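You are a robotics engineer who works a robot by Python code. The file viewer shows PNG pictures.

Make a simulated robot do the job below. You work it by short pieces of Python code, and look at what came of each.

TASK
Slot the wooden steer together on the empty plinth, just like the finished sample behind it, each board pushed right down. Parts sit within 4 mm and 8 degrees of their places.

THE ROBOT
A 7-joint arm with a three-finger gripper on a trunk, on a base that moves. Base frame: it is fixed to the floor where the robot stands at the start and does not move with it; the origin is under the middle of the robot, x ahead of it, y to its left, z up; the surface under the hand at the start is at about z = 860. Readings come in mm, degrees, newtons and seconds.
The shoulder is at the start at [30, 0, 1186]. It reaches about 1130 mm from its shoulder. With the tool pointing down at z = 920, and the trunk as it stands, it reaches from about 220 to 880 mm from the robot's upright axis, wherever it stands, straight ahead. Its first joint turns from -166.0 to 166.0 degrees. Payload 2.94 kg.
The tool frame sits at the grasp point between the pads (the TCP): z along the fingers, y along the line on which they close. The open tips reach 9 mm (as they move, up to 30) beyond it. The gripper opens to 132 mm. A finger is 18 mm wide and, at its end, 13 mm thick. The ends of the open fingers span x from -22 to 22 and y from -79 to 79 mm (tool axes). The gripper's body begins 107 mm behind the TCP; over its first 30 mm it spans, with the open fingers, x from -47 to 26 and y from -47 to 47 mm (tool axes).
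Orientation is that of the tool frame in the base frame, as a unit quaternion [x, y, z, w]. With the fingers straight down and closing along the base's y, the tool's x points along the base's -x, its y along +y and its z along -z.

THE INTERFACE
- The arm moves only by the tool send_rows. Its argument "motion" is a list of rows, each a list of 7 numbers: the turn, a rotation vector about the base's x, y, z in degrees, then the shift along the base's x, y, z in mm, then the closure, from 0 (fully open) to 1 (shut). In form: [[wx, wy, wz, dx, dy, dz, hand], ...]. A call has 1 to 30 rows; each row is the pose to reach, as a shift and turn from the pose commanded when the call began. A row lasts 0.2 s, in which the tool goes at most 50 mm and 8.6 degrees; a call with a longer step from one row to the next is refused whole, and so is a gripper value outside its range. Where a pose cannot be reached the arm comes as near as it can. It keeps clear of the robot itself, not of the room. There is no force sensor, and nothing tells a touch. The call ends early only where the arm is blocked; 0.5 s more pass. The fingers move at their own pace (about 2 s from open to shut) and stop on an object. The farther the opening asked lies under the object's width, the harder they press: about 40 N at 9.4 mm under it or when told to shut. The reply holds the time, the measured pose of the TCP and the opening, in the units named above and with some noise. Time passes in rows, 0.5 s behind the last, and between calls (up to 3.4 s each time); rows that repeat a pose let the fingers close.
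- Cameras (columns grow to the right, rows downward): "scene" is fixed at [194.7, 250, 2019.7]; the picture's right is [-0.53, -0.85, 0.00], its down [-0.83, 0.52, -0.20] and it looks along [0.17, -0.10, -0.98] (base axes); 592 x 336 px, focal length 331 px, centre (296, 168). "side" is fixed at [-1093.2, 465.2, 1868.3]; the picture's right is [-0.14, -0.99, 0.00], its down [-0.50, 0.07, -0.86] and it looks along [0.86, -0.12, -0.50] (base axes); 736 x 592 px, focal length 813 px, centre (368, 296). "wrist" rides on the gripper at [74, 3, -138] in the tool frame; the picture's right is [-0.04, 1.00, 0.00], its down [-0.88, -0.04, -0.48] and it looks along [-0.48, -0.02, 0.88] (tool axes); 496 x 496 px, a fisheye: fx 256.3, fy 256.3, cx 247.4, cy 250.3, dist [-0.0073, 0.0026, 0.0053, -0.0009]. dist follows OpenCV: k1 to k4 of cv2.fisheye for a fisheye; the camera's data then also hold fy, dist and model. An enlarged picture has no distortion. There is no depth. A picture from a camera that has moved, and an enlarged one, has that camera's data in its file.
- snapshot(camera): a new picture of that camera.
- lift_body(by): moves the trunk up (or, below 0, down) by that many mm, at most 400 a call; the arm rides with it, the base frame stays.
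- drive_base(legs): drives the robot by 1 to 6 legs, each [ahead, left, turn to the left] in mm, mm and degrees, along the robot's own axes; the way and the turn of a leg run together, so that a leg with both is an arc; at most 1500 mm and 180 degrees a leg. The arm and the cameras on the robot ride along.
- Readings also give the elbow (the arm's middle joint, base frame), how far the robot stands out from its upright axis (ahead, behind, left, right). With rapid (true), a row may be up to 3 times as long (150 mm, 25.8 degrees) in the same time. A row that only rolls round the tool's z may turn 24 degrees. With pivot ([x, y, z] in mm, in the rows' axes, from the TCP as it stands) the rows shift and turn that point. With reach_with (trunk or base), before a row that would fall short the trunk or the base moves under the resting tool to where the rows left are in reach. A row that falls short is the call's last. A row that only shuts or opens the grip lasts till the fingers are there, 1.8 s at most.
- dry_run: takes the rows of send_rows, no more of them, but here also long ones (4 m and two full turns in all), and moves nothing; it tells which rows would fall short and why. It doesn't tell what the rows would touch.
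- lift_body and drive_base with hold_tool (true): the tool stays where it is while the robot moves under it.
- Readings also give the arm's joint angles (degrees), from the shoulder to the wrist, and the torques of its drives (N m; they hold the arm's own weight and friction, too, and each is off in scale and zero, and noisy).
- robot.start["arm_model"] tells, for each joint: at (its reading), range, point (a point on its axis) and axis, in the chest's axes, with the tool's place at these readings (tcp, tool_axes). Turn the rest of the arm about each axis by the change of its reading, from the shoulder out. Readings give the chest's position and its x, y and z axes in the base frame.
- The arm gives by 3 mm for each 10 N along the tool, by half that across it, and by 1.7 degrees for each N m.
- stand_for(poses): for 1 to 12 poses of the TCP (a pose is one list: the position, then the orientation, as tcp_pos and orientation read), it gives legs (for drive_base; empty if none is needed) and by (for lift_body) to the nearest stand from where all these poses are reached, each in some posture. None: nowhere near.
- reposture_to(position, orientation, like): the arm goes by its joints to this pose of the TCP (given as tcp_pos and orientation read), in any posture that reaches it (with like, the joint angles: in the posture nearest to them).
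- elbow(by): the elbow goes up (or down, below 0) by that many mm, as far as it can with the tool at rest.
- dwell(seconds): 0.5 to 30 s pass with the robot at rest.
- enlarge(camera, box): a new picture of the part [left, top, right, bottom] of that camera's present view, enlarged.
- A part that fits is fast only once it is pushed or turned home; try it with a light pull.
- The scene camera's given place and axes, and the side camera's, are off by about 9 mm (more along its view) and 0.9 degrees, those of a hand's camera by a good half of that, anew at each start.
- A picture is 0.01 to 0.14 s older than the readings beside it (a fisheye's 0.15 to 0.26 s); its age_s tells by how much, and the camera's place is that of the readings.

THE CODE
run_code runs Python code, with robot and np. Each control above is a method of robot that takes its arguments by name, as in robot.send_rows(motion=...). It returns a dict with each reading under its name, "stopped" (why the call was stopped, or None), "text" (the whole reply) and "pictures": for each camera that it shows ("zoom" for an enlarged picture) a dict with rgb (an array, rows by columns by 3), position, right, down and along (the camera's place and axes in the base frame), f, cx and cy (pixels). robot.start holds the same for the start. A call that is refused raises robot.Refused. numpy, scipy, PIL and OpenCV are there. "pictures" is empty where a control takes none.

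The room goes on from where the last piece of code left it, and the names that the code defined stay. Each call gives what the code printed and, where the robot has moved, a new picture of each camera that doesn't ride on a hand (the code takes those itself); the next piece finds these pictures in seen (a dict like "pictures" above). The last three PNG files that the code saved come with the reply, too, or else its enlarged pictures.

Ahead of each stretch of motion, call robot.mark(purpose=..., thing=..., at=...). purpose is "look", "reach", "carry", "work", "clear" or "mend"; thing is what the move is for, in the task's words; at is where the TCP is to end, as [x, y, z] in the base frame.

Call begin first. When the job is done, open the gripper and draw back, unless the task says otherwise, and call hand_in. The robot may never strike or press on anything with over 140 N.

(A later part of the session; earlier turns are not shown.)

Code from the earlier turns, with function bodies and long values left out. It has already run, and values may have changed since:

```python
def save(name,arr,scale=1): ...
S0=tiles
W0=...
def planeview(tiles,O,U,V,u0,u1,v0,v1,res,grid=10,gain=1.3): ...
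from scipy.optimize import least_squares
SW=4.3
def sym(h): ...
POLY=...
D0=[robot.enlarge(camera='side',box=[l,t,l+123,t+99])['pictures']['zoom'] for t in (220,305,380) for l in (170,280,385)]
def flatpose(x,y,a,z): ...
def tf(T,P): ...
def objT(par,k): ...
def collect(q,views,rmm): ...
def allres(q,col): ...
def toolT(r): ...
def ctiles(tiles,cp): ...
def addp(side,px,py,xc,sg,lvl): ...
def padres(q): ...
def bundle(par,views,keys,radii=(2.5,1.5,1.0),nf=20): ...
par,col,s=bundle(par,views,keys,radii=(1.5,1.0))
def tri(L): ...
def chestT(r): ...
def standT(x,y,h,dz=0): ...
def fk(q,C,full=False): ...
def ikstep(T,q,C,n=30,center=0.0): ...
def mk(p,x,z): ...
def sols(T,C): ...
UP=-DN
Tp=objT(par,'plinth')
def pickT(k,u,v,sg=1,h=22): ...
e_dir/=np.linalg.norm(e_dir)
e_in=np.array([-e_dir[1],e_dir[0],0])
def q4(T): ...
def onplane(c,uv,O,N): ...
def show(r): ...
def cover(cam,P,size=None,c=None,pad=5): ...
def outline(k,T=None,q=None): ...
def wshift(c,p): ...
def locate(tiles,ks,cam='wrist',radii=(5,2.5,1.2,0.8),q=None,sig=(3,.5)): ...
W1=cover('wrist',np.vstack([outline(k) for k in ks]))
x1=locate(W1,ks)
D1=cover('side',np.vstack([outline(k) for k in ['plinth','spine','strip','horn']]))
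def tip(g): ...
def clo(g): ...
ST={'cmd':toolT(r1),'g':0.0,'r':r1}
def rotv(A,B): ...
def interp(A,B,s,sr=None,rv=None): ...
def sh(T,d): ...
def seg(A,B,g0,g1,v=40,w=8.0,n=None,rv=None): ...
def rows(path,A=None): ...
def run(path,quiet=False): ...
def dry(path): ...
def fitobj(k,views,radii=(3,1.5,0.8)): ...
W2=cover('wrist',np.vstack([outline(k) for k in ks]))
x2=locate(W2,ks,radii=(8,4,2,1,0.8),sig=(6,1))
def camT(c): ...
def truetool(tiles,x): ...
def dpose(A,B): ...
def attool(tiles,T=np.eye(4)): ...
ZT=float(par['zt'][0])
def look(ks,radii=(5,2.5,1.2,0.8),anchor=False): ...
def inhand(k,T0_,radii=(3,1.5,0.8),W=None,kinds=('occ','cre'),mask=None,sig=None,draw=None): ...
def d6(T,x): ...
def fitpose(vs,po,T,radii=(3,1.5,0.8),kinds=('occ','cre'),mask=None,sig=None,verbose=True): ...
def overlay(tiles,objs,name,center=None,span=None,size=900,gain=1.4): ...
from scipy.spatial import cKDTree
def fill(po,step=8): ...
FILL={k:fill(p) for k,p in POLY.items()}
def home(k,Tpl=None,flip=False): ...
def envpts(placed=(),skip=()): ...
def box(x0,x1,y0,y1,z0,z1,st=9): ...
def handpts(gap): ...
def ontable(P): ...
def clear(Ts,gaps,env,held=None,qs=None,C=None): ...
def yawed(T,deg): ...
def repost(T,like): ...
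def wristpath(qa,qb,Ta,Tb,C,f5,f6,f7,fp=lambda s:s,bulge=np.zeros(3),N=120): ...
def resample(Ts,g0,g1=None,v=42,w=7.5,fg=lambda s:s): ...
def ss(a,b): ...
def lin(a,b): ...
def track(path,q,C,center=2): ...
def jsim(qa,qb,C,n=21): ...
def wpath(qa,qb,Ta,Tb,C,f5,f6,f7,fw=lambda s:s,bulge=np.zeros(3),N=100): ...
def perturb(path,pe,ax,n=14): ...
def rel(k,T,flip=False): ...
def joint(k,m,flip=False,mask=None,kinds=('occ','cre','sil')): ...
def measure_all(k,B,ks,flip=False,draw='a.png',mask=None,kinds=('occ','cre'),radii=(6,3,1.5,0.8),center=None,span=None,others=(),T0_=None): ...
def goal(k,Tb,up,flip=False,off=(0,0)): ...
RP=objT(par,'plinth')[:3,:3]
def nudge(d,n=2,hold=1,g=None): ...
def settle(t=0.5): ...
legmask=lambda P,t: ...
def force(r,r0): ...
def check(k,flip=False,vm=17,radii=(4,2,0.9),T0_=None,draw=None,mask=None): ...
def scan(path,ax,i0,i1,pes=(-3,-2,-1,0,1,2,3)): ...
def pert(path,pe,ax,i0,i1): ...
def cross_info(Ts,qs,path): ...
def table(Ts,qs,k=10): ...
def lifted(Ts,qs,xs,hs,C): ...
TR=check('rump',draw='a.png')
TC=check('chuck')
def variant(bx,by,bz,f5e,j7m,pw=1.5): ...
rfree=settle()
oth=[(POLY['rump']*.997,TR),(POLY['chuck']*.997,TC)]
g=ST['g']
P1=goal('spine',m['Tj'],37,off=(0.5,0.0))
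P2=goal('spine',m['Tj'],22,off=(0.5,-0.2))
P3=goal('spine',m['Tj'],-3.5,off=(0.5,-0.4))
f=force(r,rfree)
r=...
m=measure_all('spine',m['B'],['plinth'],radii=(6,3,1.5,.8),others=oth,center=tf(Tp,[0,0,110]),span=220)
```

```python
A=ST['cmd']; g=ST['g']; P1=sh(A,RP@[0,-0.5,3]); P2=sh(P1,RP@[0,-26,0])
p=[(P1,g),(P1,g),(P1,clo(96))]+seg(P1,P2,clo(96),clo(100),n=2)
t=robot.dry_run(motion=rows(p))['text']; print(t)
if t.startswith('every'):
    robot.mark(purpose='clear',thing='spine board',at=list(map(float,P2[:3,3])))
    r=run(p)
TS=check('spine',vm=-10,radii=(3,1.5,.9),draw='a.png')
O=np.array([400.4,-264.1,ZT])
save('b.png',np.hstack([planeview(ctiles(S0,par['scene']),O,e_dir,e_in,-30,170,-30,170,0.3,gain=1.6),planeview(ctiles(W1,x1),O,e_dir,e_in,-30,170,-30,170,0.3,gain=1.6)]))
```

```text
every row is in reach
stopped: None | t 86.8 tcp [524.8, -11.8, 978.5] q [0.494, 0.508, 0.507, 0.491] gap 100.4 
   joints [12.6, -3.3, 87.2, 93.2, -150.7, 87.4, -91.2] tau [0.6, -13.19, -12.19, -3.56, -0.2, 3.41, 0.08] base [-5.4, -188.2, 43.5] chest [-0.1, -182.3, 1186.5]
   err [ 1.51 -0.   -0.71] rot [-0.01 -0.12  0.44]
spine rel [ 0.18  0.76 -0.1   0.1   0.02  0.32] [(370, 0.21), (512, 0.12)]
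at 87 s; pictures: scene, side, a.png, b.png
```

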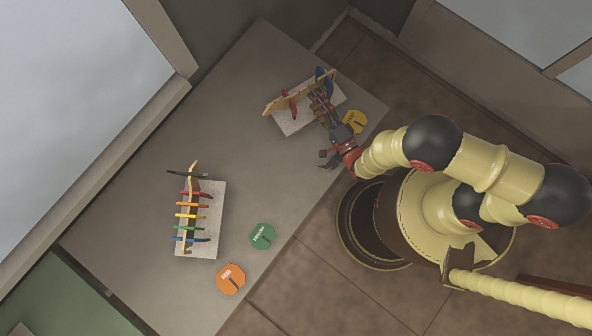

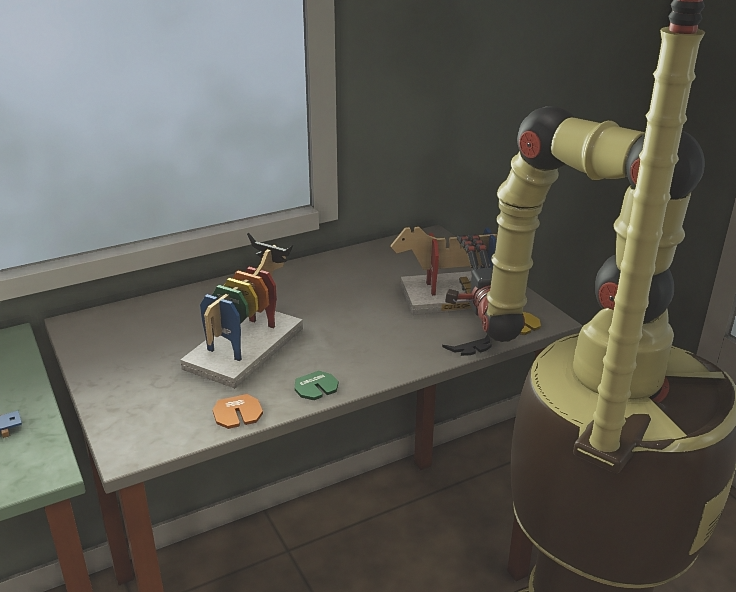

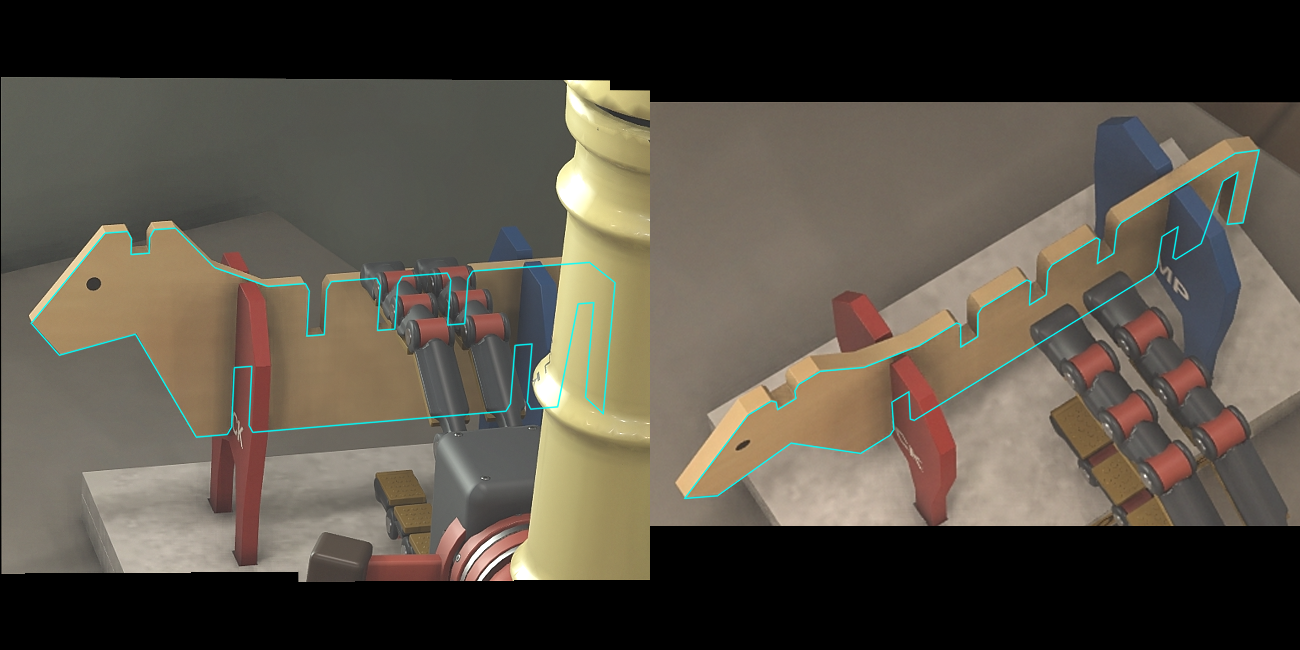

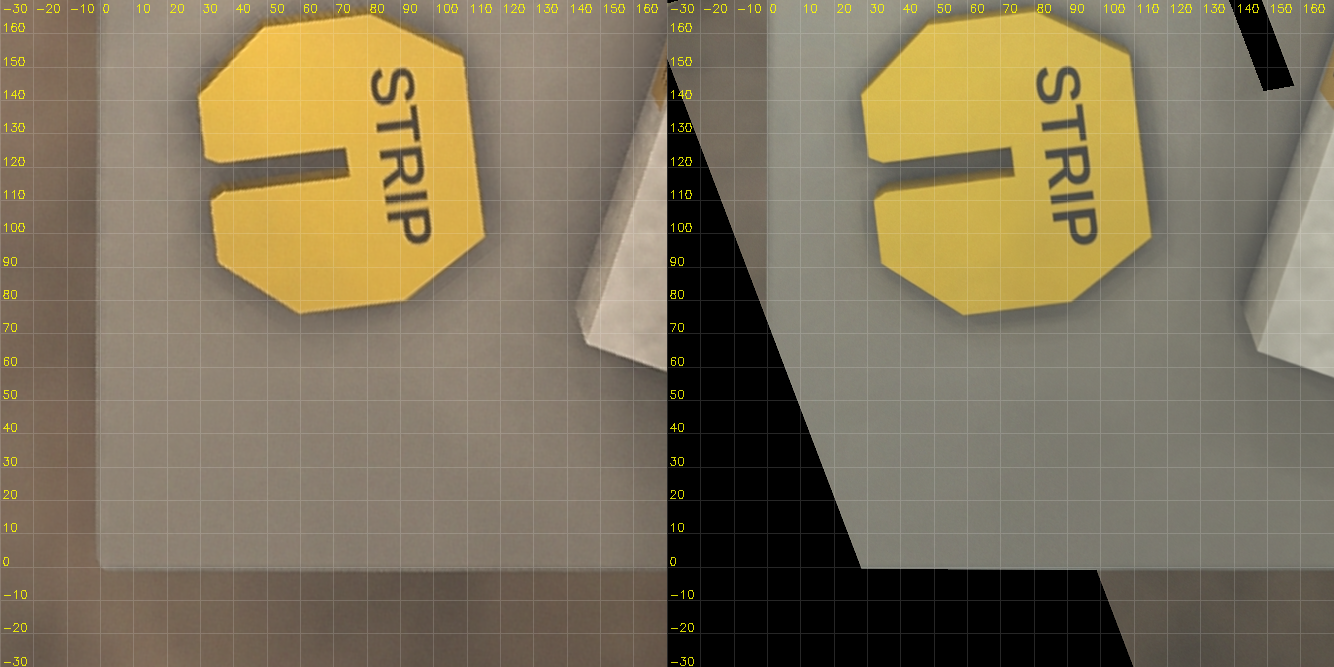

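```python
C=chestT(ST['r']); qa=np.array(ST['r']['joint angles']); env=envpts(['chuck','rump','spine'])
RH={'strip':80,'rib':86,'sirloin':76}; RW={'strip':86.8,'rib':91.8,'sirloin':87.8}
def ribgrasp(k):
    G=pickT(k,0,(22+RH[k]-26)/2,-1); G[2,3]=ZT+tip(RW[k])+0.3; return G
k='strip'; G=ribgrasp(k); H=sh(G,[0,0,110])
L1=sh(ST['cmd'],[-4,0,45]); q1,_=ikstep(L1,qa,C)
qb,e=ikstep(H,[39,0,35,115,0,28,-20],C); qb[4]=0; print(q1,qb)
Ts,qs=wpath(q1,qb,L1,H,C,ss(0.0,.92),ss(0,1),lin(0,1),fw=lambda s:1-(1-s)**1.0,bulge=np.array([-10,20,60.]))
Ts=lifted(Ts,qs,[0,.2,.4,.6,.8,1],[0,20,0,0,0,0],C)
table(Ts,qs); clear(Ts[::2],100,env,None,qs[::2],C)
go=clo(RW[k]+12); path=[(L1,ST['g'])]+resample(Ts,ST['g'],go,v=46,w=8)+seg(H,sh(G,[0,0,28]),go,go,v=44)+[(sh(G,[0,0,15]),go)]; print(len(path))
print(robot.dry_run(motion=rows(path[:30]))['text'])
print(np.round(np.array(track(path,qa,C))[::3]))
```

```text
[  11.24   -9.88   83.39  100.16 -148.81   84.23  -93.16] [ 37.75  -1.96  32.62 115.5    0.    33.85 -21.17]
[[  11.  -10.   83.  100. -149.   84.  -93.  519.  -12. 1024.]
 [  14.  -14.   78.  105. -144.   83.  -86.  532.  -49. 1092.]
 [  16.  -18.   73.  108. -131.   79.  -79.  531. -120. 1127.]
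 [  18.  -20.   68.  111. -112.   73.  -72.  502. -199. 1118.]
 [  21.  -20.   63.  112.  -89.   66.  -64.  444. -251. 1079.]
 [  23.  -20.   58.  113.  -65.   59.  -57.  380. -253. 1036.]
 [  26.  -18.   53.  114.  -41.   52.  -50.  338. -210. 1001.]
 [  29.  -14.   48.  115.  -21.   45.  -43.  335. -154.  986.]
 [  32.  -11.   43.  115.   -7.   39.  -36.  360. -116.  985.]
 [  35.   -6.   38.  115.   -0.   35.  -28.  394. -109.  990.]
 [  38.   -2.   33.  115.    0.   34.  -21.  423. -124.  995.]]
{'hand-chuck*': (56.8, 0), 'hand-rump*': (22.9, 7), 'hand-spine*': (15.6, 4)}
34
would fall short: row 25 (row 25: the arm would meet the robot's body; short by 10.0 mm and 226.0 degrees; another posture of the arm reaches the last pose; with reach_with the robot looks for a place from which the rows are in reach)
[[  11.   -7.   81.  102. -149.   85.  -92.]
 [  15.  -17.   72.  110. -138.   80.  -83.]
 [  17.  -21.   69.  111. -121.   75.  -77.]
 [  19.  -22.   67.  111. -103.   71.  -70.]
 [  21.  -22.   65.  111.  -85.   66.  -64.]
 [  23.  -23.   62.  111.  -67.   61.  -60.]
 [  25.  -23.   60.  111.  -50.   56.  -55.]
 [  27.  -22.   59.  109.  -33.   52.  -50.]
 [  30.  -22.   58.  108.  -17.   47.  -43.]
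 [  33.  -21.   58.  105.   -5.   43.  -35.]
 [  38.  -18.   57.  100.   -0.   41.  -21.]
 [  38.  -10.   64.   97.   -0.   30.  -21.]]
at 87 s; pictures: scene, side
```

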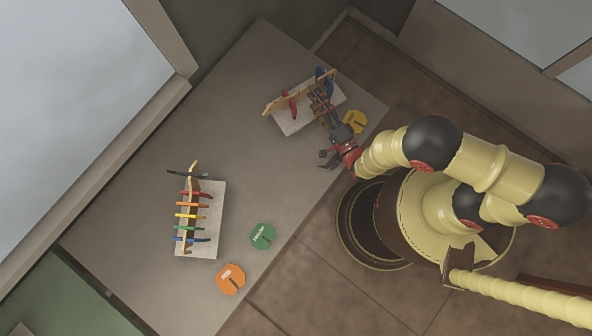

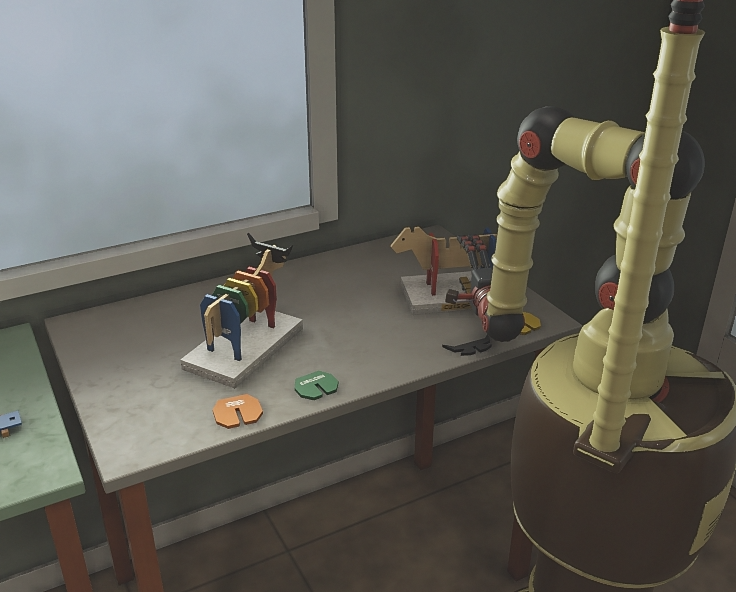

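```python
L1=sh(ST['cmd'],[-8,0,47]); q1,_=ikstep(L1,qa,C)
Ts,qs=wpath(q1,qb,L1,H,C,ss(0.05,.97),ss(0.0,.7),lin(0,1),fw=lambda s:1-(1-s)**1.15,bulge=np.array([0,15,70.]))
Ts=lifted(Ts,qs,[0,.12,.3,.6,.8,1],[0,55,40,10,0,0],C)
table(Ts,qs); clear(Ts[::2],100,env,None,qs[::2],C)
path=[(L1,ST['g'])]+resample(Ts,ST['g'],go,v=47,w=8.3)+seg(H,sh(G,[0,0,28]),go,go,v=44)+[(sh(G,[0,0,15]),go)]; print(len(path))
def drylong(path):
    idx=np.unique(np.round(np.linspace(0,len(path)-1,min(30,len(path)))).astype(int)); t=robot.dry_run(motion=rows([path[i] for i in idx]))['text']; print('dry:',t); return t.startswith('every')
drylong(path)
print(np.round(np.array(track(path,qa,C))[::3]))
```

```text
[[  11.  -10.   83.  101. -148.   84.  -93.  515.  -12. 1026.]
 [  14.  -16.   78.  105. -147.   82.  -86.  535.  -40. 1139.]
 [  17.  -20.   73.  108. -138.   74.  -79.  547.  -98. 1166.]
 [  20.  -23.   68.  110. -121.   64.  -72.  538. -167. 1151.]
 [  23.  -23.   63.  111. -100.   54.  -64.  504. -211. 1109.]
 [  26.  -22.   58.  111.  -77.   44.  -57.  464. -212. 1060.]
 [  28.  -19.   53.  111.  -53.   37.  -50.  437. -184. 1025.]
 [  31.  -16.   48.  112.  -31.   34.  -43.  422. -154. 1008.]
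 [  34.  -12.   43.  113.  -13.   34.  -36.  415. -130. 1001.]
 [  36.   -7.   38.  114.   -2.   34.  -28.  419. -117. 1000.]
 [  38.   -2.   33.  115.    0.   34.  -21.  423. -124.  995.]]
{'hand-chuck*': (56.8, 0), 'hand-rump*': (51.1, 2), 'hand-spine*': (23.5, 2)}
34
dry: would fall short: row 22 (row 22: the arm would meet the robot's body; short by 5.0 mm and 211.0 degrees; another posture of the arm reaches the last pose; with reach_with the robot looks for a place from which the rows are in reach)
[[  11.   -8.   81.  102. -148.   85.  -92.]
 [  15.  -22.   69.  113. -145.   75.  -87.]
 [  19.  -26.   65.  113. -129.   66.  -80.]
 [  21.  -27.   63.  112. -111.   58.  -74.]
 [  24.  -26.   61.  111.  -93.   52.  -69.]
 [  26.  -25.   59.  110.  -75.   45.  -63.]
 [  28.  -24.   57.  110.  -58.   40.  -56.]
 [  30.  -22.   55.  109.  -41.   37.  -50.]
 [  32.  -20.   54.  107.  -24.   36.  -43.]
 [  34.  -18.   53.  106.   -9.   37.  -35.]
 [  38.  -15.   53.  103.   -0.   39.  -21.]
 [  38.   -7.   60.   99.   -0.   28.  -21.]]
at 87 s; pictures: scene, side
```

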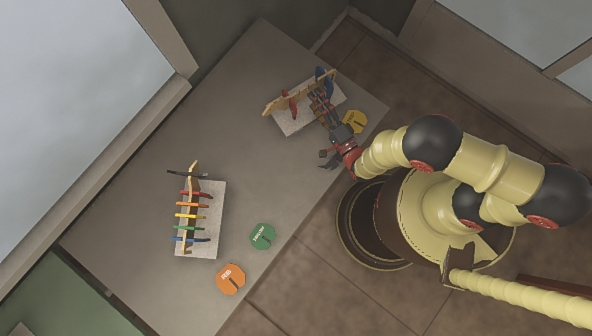

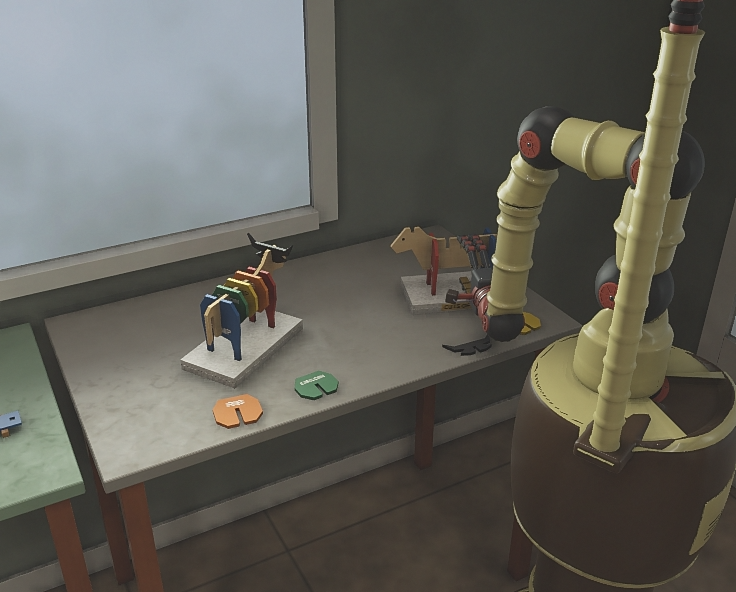

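```python
def rows(path,A=None):
    A=ST['cmd'] if A is None else A; out=[]; prev=np.zeros(3)
    for T,g in path:
        v=rotv(A,T); n=np.linalg.norm(v)
        if n>1e-6:
            alt=v/n*(n-2*np.pi)
            if np.linalg.norm(alt-prev)<np.linalg.norm(v-prev): v=alt
        prev=v; out.append([*map(float,np.degrees(v)),*map(float,T[:3,3]-A[:3,3]),float(np.clip(g,0,1))])
    return out
R_=np.array(rows(path)); print(np.round(np.linalg.norm(np.diff(R_[:,:3],axis=0),axis=1),1))
drylong(path)
```

```text
[ 3.9  4.5  7.2  8.2  8.2  8.2  8.2  8.2  8.2  8.2  8.2  8.2  8.2  8.2  8.2  8.3  8.3  8.3  8.4  8.4  8.5  8.7  9.   9.3  9.5  9.9 10.3 11.  12.  14.1  0.
  0.   0. ]
dry: every row is in reach
at 87 s; pictures: scene, side
```

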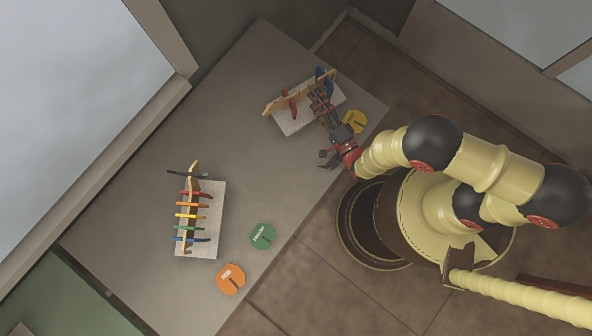

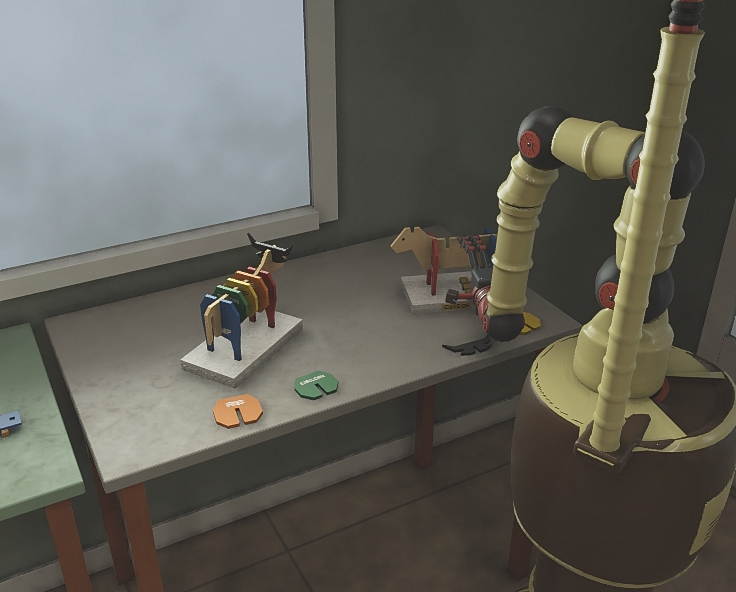

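```python
robot.mark(purpose='reach',thing='STRIP board',at=list(map(float,G[:3,3])))
def go_path(path,quiet=True):
    """send a long path in as few calls as the row limits allow"""
    while path:
        R_=np.array(rows(path[:30])); st=np.linalg.norm(np.diff(np.vstack([np.zeros(7),R_])[:,:3],axis=0),axis=1)
        bad=np.where(st>8.55)[0]; n=len(R_) if not len(bad) else max(1,int(bad[0]))
        r=run(path[:n],quiet=quiet and n<len(path)); path=path[n:]
        if r['stopped'] or np.linalg.norm(np.array(r['tcp_pos'])-ST['cmd'][:3,3])>15: print('HALT',r['text']); return None
    return r
r=go_path(path)
if r:
    settle(); W,T=look(['strip','plinth'],radii=(8,4,2,1,.8)); W,T2=look(['strip'],radii=(8,4,2,1,.8))
save('a.png',robot.snapshot(camera='wrist')['pictures']['wrist']['rgb'],1.6)
```

```text
stopped: None | t 94.7 tcp [424.3, -126.1, 901.8] q [-0.233, 0.972, 0.001, -0.003] gap 100.4 
   joints [38.5, -4.9, 55.2, 102.3, 0.5, 27.8, -22.4] tau [1.0, -14.13, -13.79, -5.97, 0.01, 0.08, 0.09] base [-5.4, -188.2, 43.5] chest [-1.1, -184.0, 1182.7]
   err [ 0.89 -2.43  2.3 ] rot [ 0.03  0.36 -0.  ]
stopped: None | t 95.2 tcp [424.7, -126.1, 901.7] q [-0.233, 0.973, 0.003, -0.004] gap 100.4 
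   joints [38.5, -4.9, 55.1, 102.2, 0.6, 27.9, -22.4] tau [0.52, -14.31, -13.46, -5.59, -0.09, 0.13, 0.03] base [-5.4, -188.2, 43.5] chest [-0.8, -184.0, 1182.6]
locate [ 3.46 -1.36  9.98  0.34 -0.05  0.32] n 126 med 0.089 world shift [-1.05  0.31  1.28] turn [0.   0.05 0.01]
true [ 423.82 -126.93  901.92] true-cmd [ 0.42 -3.27  2.42  0.11  0.62 -0.06]
locate [ 4.42  0.04  9.64  0.73 -0.36  0.24] n 50 med 0.081 world shift [-0.48  1.62  2.25] turn [-0.44  0.28 -0.06]
true [ 423.91 -126.68  902.43] true-cmd [ 0.5  -3.01  2.93 -0.33  0.85 -0.13]
at 95 s; pictures: scene, side, a.png
```

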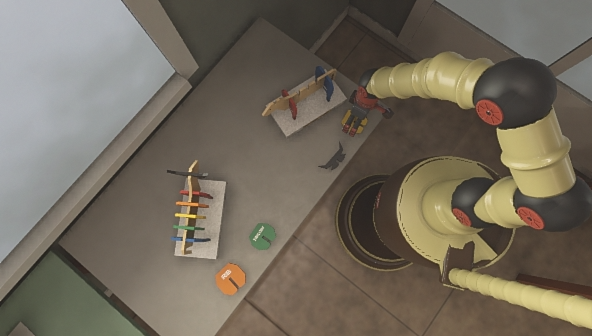

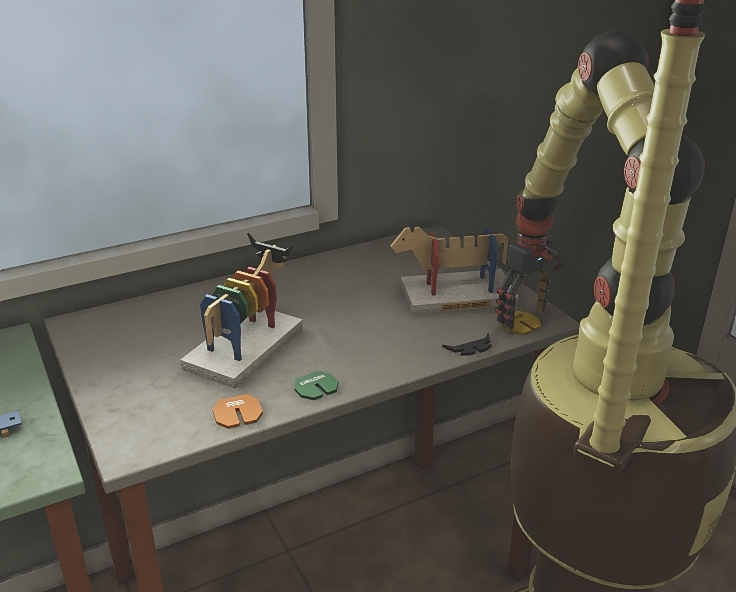

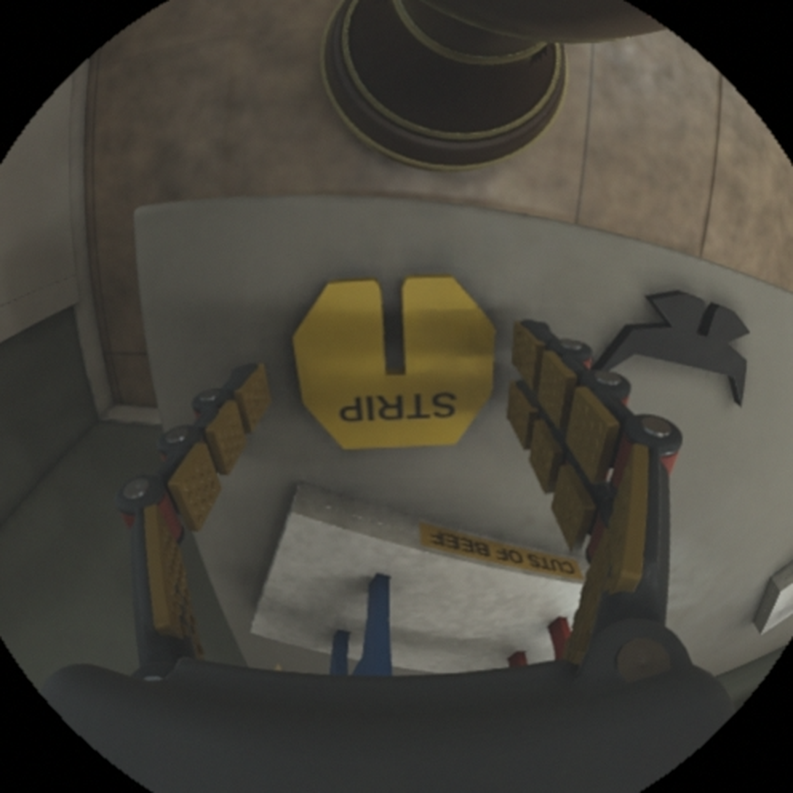

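```python
ST['cmd']=T.copy()
AZ_OUT=float(np.degrees(np.arctan2(-e_in[1],-e_in[0]))); OVER=22; ALONG=64; DEP=8.0
def laypose(k):
    p=O+e_dir*ALONG+e_in*(RH[k]-1-OVER); return flatpose(p[0],p[1],AZ_OUT,ZT+4)
def pinchpose(k,Tb):
    z=-Tb[:3,1]; z[2]=0; z/=np.linalg.norm(z); return mk(tf(Tb,[0,RH[k]*.997-DEP+tip(8),0])+[0,0,0.7],np.cross(UP,z),z)
def spline(pts,N=80,xs=None):
    from scipy.interpolate import CubicSpline,PchipInterpolator
    pts=np.array(pts,float); xs=np.linspace(0,1,len(pts)) if xs is None else xs
    return PchipInterpolator(xs,pts)(np.linspace(0,1,N+1))
def blend(A,B,pts,xs=None,fr=lambda s:s,N=80,rv=None):
    P=spline([A[:3,3]]+list(pts)+[B[:3,3]],N,xs); out=[]
    for p,s in zip(P,np.linspace(0,1,N+1)):
        T=interp(A,B,s,fr(s),rv); T[:3,3]=p; out.append(T)
    return out
def to_pinch(A,k,Tb):
    Pn=pinchpose(k,Tb); z=Pn[:3,2]; P0=sh(Pn,-z*22); a=A[:3,3]
    Ts=blend(A,P0,[a+[0,0,24]-z*6,a+[0,0,42]-z*50,P0[:3,3]+[0,0,24]-z*14],xs=[0,.1,.45,.8,1],fr=lin(.08,.96))
    return Ts,Pn
def to_slot(A,k,B,flip,up):
    E=sh(home(k,flip=flip)@np.linalg.inv(B),[0,0,up]); a=A[:3,3]; e=E[:3,3]
    Ts=blend(A,E,[a+[0,0,30],a+[8,5,150],np.r_[a[:2]*.45+e[:2]*.55,e[2]+35],e+[0,0,26]],xs=[0,.08,.35,.65,.88,1],fr=lin(.08,.86))
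    return Ts,E
k='strip'; B=np.linalg.inv(G)@objT(par,k); LP=laypose(k)@np.linalg.inv(B)
T1=blend(G,LP,[G[:3,3]+[0,0,30],LP[:3,3]+[0,0,26]],xs=[0,.2,.8,1],fr=lin(.08,.9))
T2,Pn=to_pinch(LP,k,laypose(k)); B2=np.linalg.inv(Pn)@laypose(k); print(B2)
for flip in(False,True): print(flip,(home(k,flip=flip)@np.linalg.inv(B2))[:3,0])
T3,E=to_slot(Pn,k,B2,True,RH[k]-38+28+8)
clear(T1[::4],87,env,(k,B)); 
p1=resample(T1,0.3);p2=resample(T2,0.3);p3=resample(T3,0.3); print(len(p1),len(p2),len(p3))
allp=[(G,.3)]+p1+p2+[(Pn,.3)]+p3+[(sh(E,[0,0,-80]),.3)]
qs=track(allp,np.array(ST['r']['joint angles']),C); print(np.round(np.array(qs[::4])))
n1=1+len(p1); n2=n1+len(p2)
clear([p[0] for p in p2],np.linspace(100,30,len(p2)),env,None,qs[n1:n2],C); clear([p[0] for p in p3],8,env,(k,B2),qs[n2+1:],C)
drylong(allp)
```

```text
[[ 1.    0.    0.    0.  ]
 [ 0.    0.    1.   -0.7 ]
 [ 0.   -1.    0.   99.72]
 [ 0.    0.    0.    1.  ]]
False [1.   0.02 0.  ]
True [-1.   -0.02  0.  ]
{'hand-plinth': (19.4, 11), 'hand-rump*': (58.6, 9), 'hand-table': (0.3, 0), 'held-plinth': (21.8, 9), 'held-rump*': (63.8, 7), 'held-table': (0.0, 0)}
14 17 15
[[ 38.  -3.  57. 101.  -0.  25. -21.]
 [ 39.  -6.  55. 102.  -0.  29.   4.]
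 [ 47.  -3.  54. 100.  -0.  29.  26.]
 [ 51.  -1.  54.  98.  -0.  30.  50.]
 [ 58.  -3.  56.  97.  18.  31.  34.]
 [ 73.   1.  61.  85.  42.  51. -16.]
 [ 81.  22.  57.  68.  44.  77. -40.]
 [ 82.  50.  45.  51.  42. 102. -57.]
 [ 78.  67.  33.  51.  40. 114. -71.]
 [ 77.  39.  31.  75.  36.  95. -65.]
 [ 67.  14.  27.  90.  32.  79. -46.]
 [ 43.   6.  22.  92.  17.  64. -11.]
 [ 28.  15.  26.  90.  -0.  50.  14.]]
{'hand-plinth': (43.7, 0), 'hand-table': (24.7, 1)}
{'held-plinth': (51.3, 0), 'held-chuck*': (62.1, 14), 'held-rump*': (40.9, 11), 'held-spine*': (6.4, 14), 'held-table': (33.7, 0)}
dry: every row is in reach
at 95 s; pictures: scene, side
```

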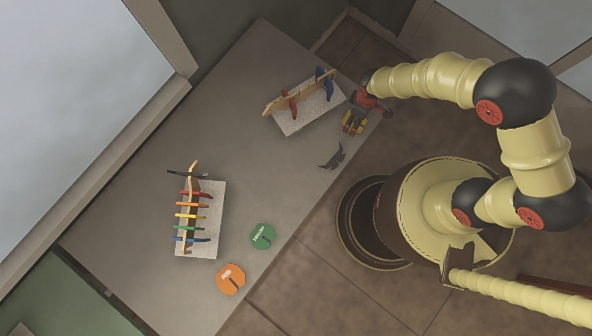

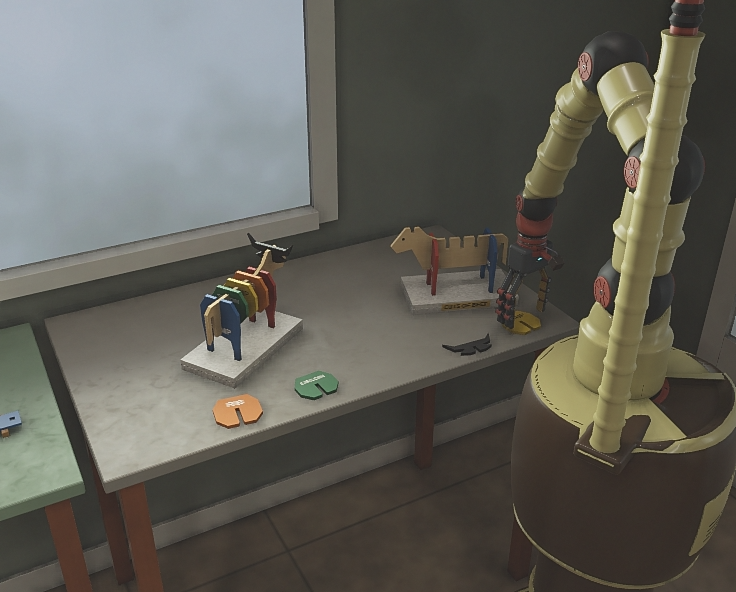

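```python
def grip_flat(k,G):
    g=ST['g']; gc=clo(RW[k]-10)
    r=run(seg(ST['cmd'],G,g,g,n=2)+[(G,g),(G,gc),(G,gc)])
    B,W=inhand(k,np.linalg.inv(G)@objT(par,k),draw='a.png'); print('depth',B[2,3],'tip',tip(r['finger_gap']),'origin',B[:3,3]); return B,r
B,r=grip_flat(k,G)
if abs(r['finger_gap']-RW[k])<3:
    LP=sh(laypose(k)@np.linalg.inv(B),[0,0,0.8]); g=ST['g']
    robot.mark(purpose='carry',thing='STRIP board',at=list(map(float,LP[:3,3])))
    T1=blend(ST['cmd'],sh(LP,[0,0,5]),[G[:3,3]+[0,0,30],LP[:3,3]+[0,0,26]],xs=[0,.2,.8,1],fr=lin(.08,.95))
    r=go_path(resample(T1,g)); settle()
    W,T=look(['plinth'],radii=(6,3,1.5,.8)); B,_=inhand(k,B); print(dpose(laypose(k),T@B))
    S1=cover('scene',outline(k,T@B)); D2=cover('side',outline(k,T@B)); Tf,_=fitpose([(D2,par['side']),(S1,par['scene'])],POLY[k]*.997,T@B,radii=(3,1.5,.9),kinds=('occ','cre','sil')); print(dpose(laypose(k),Tf))
    save('a.png',robot.snapshot(camera='wrist')['pictures']['wrist']['rgb'],1.6)
```

```text
stopped: None | t 97.2 tcp [425.5, -122.1, 885.7] q [-0.234, 0.972, -0.001, 0.0] gap 86.2 
   joints [37.6, -3.6, 56.3, 101.6, -0.2, 25.4, -20.9] tau [1.72, -12.43, -11.7, -4.84, -0.34, -0.13, 0.02] base [-5.4, -188.2, 43.5] chest [-1.5, -183.6, 1182.7]
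   err [2.09 1.57 1.2 ] rot [-0.11 -0.03  0.11]
fit d [ 0.09 -0.77 -2.82  1.14  0.19 -0.09] sd [0.07 0.16 0.32 0.5  0.27 0.2 ] [(97, 0.06)]
depth 25.39241085301149 tip 25.824538301749513 origin [38.76 -0.04 25.39]
stopped: None | t 101.4 tcp [454.3, -222.5, 891.0] q [0.57, 0.821, 0.001, -0.009] gap 86.2 
   joints [51.6, 0.2, 54.2, 97.1, 1.2, 29.0, 60.5] tau [-0.1, -16.28, -13.75, -5.85, -0.13, -0.05, 0.12] base [-5.4, -188.2, 43.5] chest [-1.0, -183.9, 1182.4]
   err [-0.33  2.95 -1.92] rot [-0.32  0.21  0.34]
stopped: None | t 101.9 tcp [454.3, -222.4, 891.0] q [0.57, 0.821, 0.001, -0.009] gap 86.2 
   joints [51.6, 0.3, 54.2, 97.1, 1.2, 29.0, 60.5] tau [0.43, -16.28, -14.1, -5.84, -0.1, 0.0, 0.03] base [-5.4, -188.2, 43.5] chest [-0.9, -183.9, 1182.4]
locate [ 6.54 -4.98 14.76  0.26 -0.03  0.34] n 30 med 0.032 world shift [ 3.03  2.89 -4.66] turn [-0.01 -0.06  0.  ]
true [ 457.27 -220.47  885.33] true-cmd [ 2.64  4.98 -7.59 -0.26 -0.02  0.24]
fit d [ 0.09  0.11 -0.76  0.73 -0.3  -0.02] sd [0.06 0.16 0.32 0.55 0.28 0.19] [(98, 0.07)]
[ 2.46  4.68 -3.09 -1.05  0.01  0.22]
fit d [ 0.94  1.78 -1.67 -2.89  0.43  1.14] sd [0.14 0.1  0.12 0.17 0.16 0.26] [(84, 0.13), (64, 0.31)]
[ 1.67  2.43 -3.28  1.81  0.61  1.35]
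at 102 s; pictures: scene, side, a.png
```

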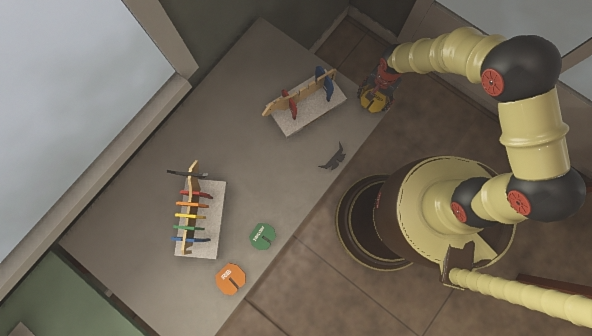

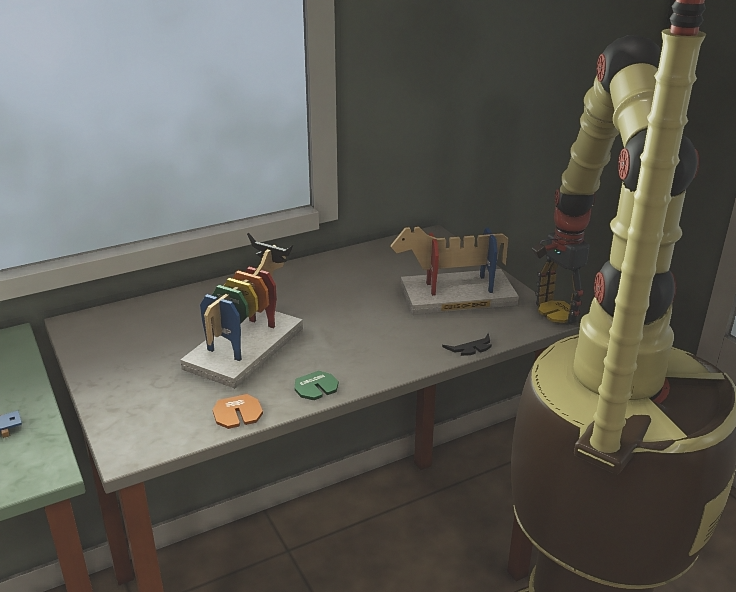

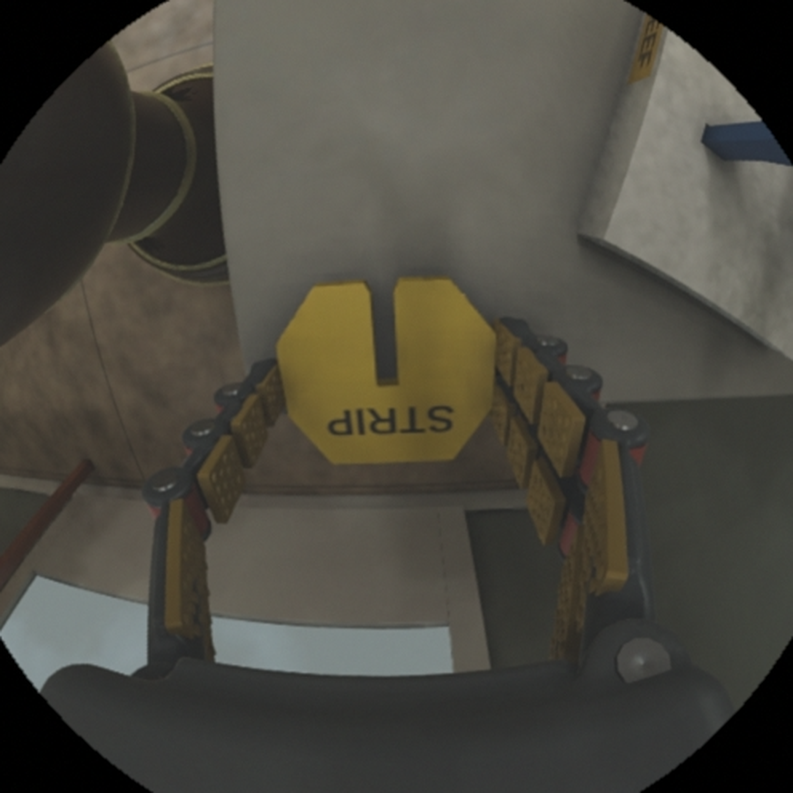

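```python
def ribq(p): w,H,a,b,tw,bw,sl=p; return sym([(SW,sl),(SW,4),(SW+2,0),(bw,0),(w,a),(w,b),(tw,H)])
def hornq(p): return sym([(SW,p[0]),(SW,4),(SW+2,0),(p[1],0),(p[2],p[3]),(p[4],p[5]),(p[6],p[7]),(p[8],p[9]),(p[10],p[11])])
par['w1']=x1; par['w2']=x2
VS={'strip':[('scene',S0),('wrist',W0),('w1',W1),('side',D1)],'rib':[('scene',S0),('side',D0),('w1',W1)],'sirloin':[('scene',S0),('side',D0),('w1',W1),('w2',W2)],'horn':[('scene',S0),('wrist',W0),('w1',W1),('side',D1)]}
for kk in VS:
    if kk=='horn': p=np.array([18,20,40,8,23,18,47,24,60,54,40,36.]); fq=hornq
    else: w={'strip':43.5,'rib':46,'sirloin':44}[kk]; H_=RH[kk]; p=np.array([w,H_,22,H_-26,w-16,w-18,H_-38.]); fq=ribq
    q=dict(par); p0=p.copy(); sc_=par['scale'][0]
    for rmm in(1.5,.8):
        POLY[kk]=fq(p)/sc_; col=collect(q,[(c,t,[kk]) for c,t in VS[kk]],rmm)
        def res(x):
            q[kk]=x[:3]; POLY[kk]=fq(x[3:])/sc_; r=np.concatenate(allres(q,col))/.2; return np.r_[np.sign(r)*np.sqrt(np.log1p(r*r)),(x[3:]-p0)/2]
        s=least_squares(res,np.r_[q[kk],p]); res(s.x); p=s.x[3:]
    par[kk]=s.x[:3]; print(kk,par[kk],p,[round(float(np.median(np.abs(r))),2) for r in allres(q,col)])
    if kk!='horn': RW[kk]=2*p[0]; RH[kk]=p[1]/.997
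    else: HP=p
B,_=inhand(k,B,draw='a.png'); print(B)
```

```text
strip [ 389.47 -140.86   26.92] [42.98 79.8  22.   53.84 26.96 24.92 42.01] [0.05, 0.06, 0.04, 0.1]
rib [147.13 522.12  11.84] [45.9  85.71 21.85 59.83 29.88 27.84 47.88] [0.04, 0.06, 0.06]
sirloin [217.12 354.38  23.77] [43.94 75.79 21.71 49.79 27.89 25.92 38.02] [0.2, 0.1, 0.07, 0.07]
horn [322.95   6.25  16.65] [18.39 20.   40.09  7.99 21.7  18.19 45.97 23.89 59.87 53.74 39.99 36.08] [0.13, 0.09, 0.13, 0.09]
fit d [-0.03 -0.58  1.71 -1.09  0.05  0.09] sd [0.06 0.15 0.29 0.44 0.26 0.18] [(98, 0.04)]
[[ 0.   -1.    0.01 39.28]
 [-1.   -0.    0.   -0.12]
 [-0.   -0.01 -1.   24.28]
 [ 0.    0.    0.    1.  ]]
at 102 s; pictures: a.png
```

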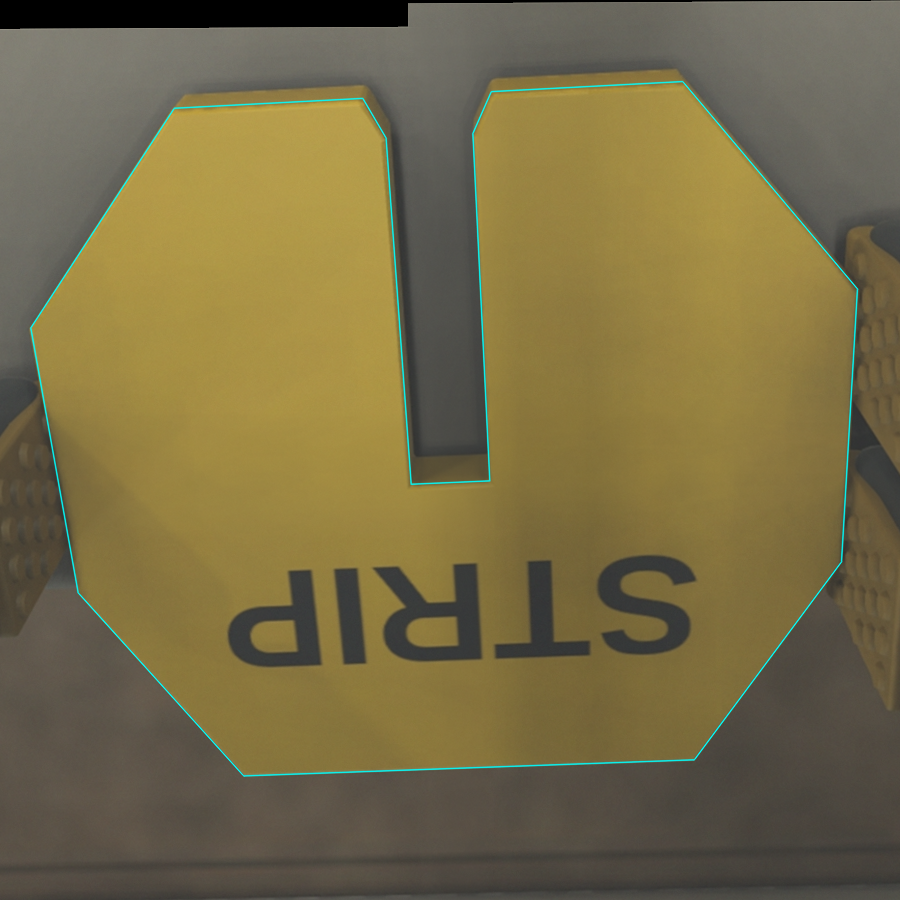

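```python
A=ST['cmd']; g=ST['g']; P1=sh(A,[0,0,-5.3]); go=clo(RW[k]+12)
r=run([(P1,g),(P1,g),(P1,g),(P1,go),(sh(P1,[0,0,22]),go)])
def lying(k,guess,radii=(6,3,1.5,.8)):
    par[k]=np.array(guess,float); S=cover('scene',outline(k)); D=cover('side',outline(k)); par[k]=fitobj(k,[('scene',S),('side',D)],radii); Tb=objT(par,k)
    print('overhang',(O-tf(Tb,[0,RH[k]*.997,0]))@e_in-1,'along',(Tb[:3,3]-O)@e_dir)
    save('a.png',np.hstack([overlay(ctiles(t,par[c]),[(POLY[k]*.997,Tb)],None,size=600,span=170) for t,c in((D,'side'),(S,'scene'))])); return Tb
L=laypose(k); Tb=lying(k,[L[0,3],L[1,3]+2,AZ_OUT])
```

```text
stopped: None | t 104.1 tcp [453.9, -221.1, 906.4] q [0.57, 0.821, 0.001, -0.009] gap 98.1 
   joints [51.5, -1.2, 53.0, 98.0, 1.1, 30.8, 60.7] tau [0.76, -15.65, -14.14, -6.24, -0.01, 0.12, -0.02] base [-5.4, -188.2, 43.5] chest [-1.3, -183.8, 1182.4]
   err [-0.73  4.35 -3.22] rot [-0.32  0.21  0.34]
strip [ 440.43 -186.22  -69.57] moved [-0.56  0.36  0.4 ] [np.float64(0.05), np.float64(0.07)]
overhang 19.344848873196458 along 64.28067309360921
at 104 s; pictures: scene, side, a.png
```

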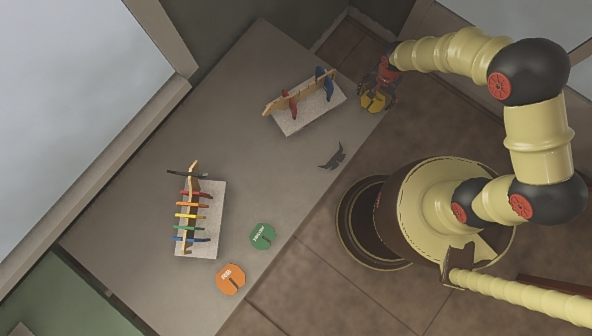

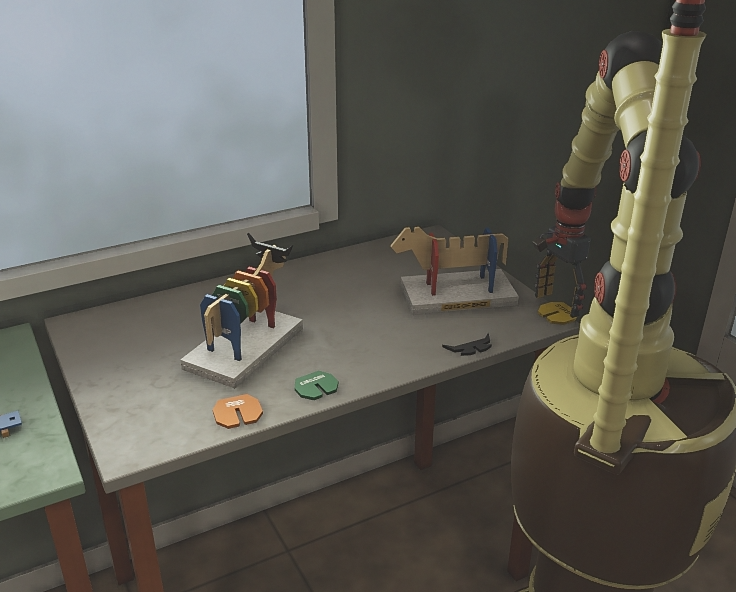

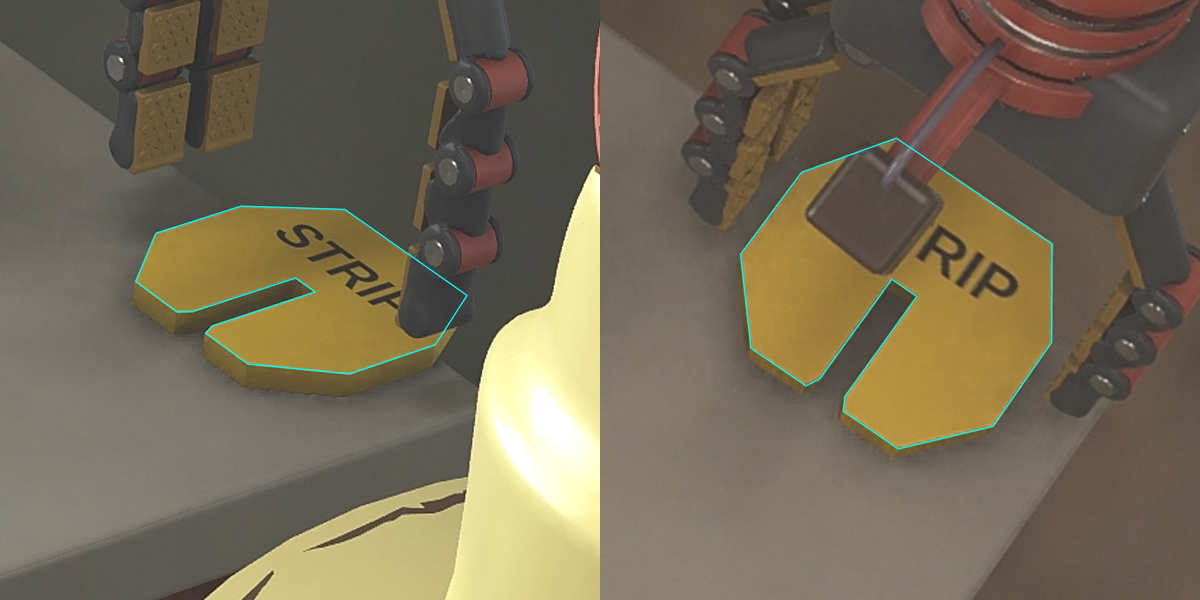

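```python
PLACED={'chuck':TC,'rump':TR,'spine':TS}
def to_pinch(A,k,Tb):
    Pn=pinchpose(k,Tb); z=Pn[:3,2]; P0=sh(Pn,-z*20); a=A[:3,3]
    Ts=blend(A,P0,[a+[0,0,14]-z*40,P0[:3,3]+[0,0,26]-z*14],xs=[0,.35,.75,1],fr=lin(.0,.95))
    return Ts,Pn
def env_with(k,Tb):
    E=envpts(list(PLACED)); E['lying']=cKDTree(np.vstack([tf(Tb,FILL[k]+[0,0,z]) for z in(-4,4)])); return E
ST['cmd']=toolT(ST['r']); ST['cmd'][:3,:3]=LP[:3,:3]; ST['cmd'][:3,3]+=[0,-1,0]
T2,Pn=to_pinch(ST['cmd'],k,Tb); p2=resample(T2,ST['g'],clo(30),fg=lin(0.05,.8),w=8); gaps=[131.8*(1-g) for _,g in p2]
C=chestT(ST['r']); clear([p[0] for p in p2],gaps,env_with(k,Tb),None,track(p2,np.array(ST['r']['joint angles']),C),C); clear([p[0] for p in p2],[98]*2+gaps[:-2],env_with(k,Tb))
if drylong(p2+[(sh(Pn,Pn[:3,2]*3),p2[-1][1])]):
    robot.mark(purpose='reach',thing='STRIP board',at=list(map(float,Pn[:3,3])))
    r=go_path(p2); settle()
save('a.png',robot.snapshot(camera='wrist')['pictures']['wrist']['rgb'],1.6)
```

```text
{'hand-plinth': (39.8, 0), 'hand-lying': (6.1, 5), 'hand-table': (21.5, 2)}
{'hand-plinth': (39.7, 0), 'hand-lying': (7.1, 6), 'hand-table': (23.8, 1)}
dry: every row is in reach
stopped: None | t 107.8 tcp [483.5, -299.3, 866.3] q [-0.124, 0.696, 0.696, -0.126] gap 29.9 
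   joints [78.3, 66.3, 33.7, 47.8, 39.5, 115.8, -70.3] tau [0.01, -28.99, -13.36, -5.29, 0.51, 3.12, 0.09] base [-5.4, -188.2, 43.5] chest [2.2, -187.6, 1185.7]
   err [ 1.27 -0.85  3.1 ] rot [-0.03  0.16 -0.06]
stopped: None | t 108.3 tcp [484.0, -299.6, 866.0] q [-0.124, 0.696, 0.696, -0.126] gap 29.9 
   joints [78.3, 66.3, 33.7, 47.7, 39.5, 115.8, -70.2] tau [0.63, -28.11, -13.22, -4.97, 0.51, 3.14, 0.11] base [-5.4, -188.2, 43.5] chest [2.7, -187.6, 1185.7]
at 108 s; pictures: scene, side, a.png
```

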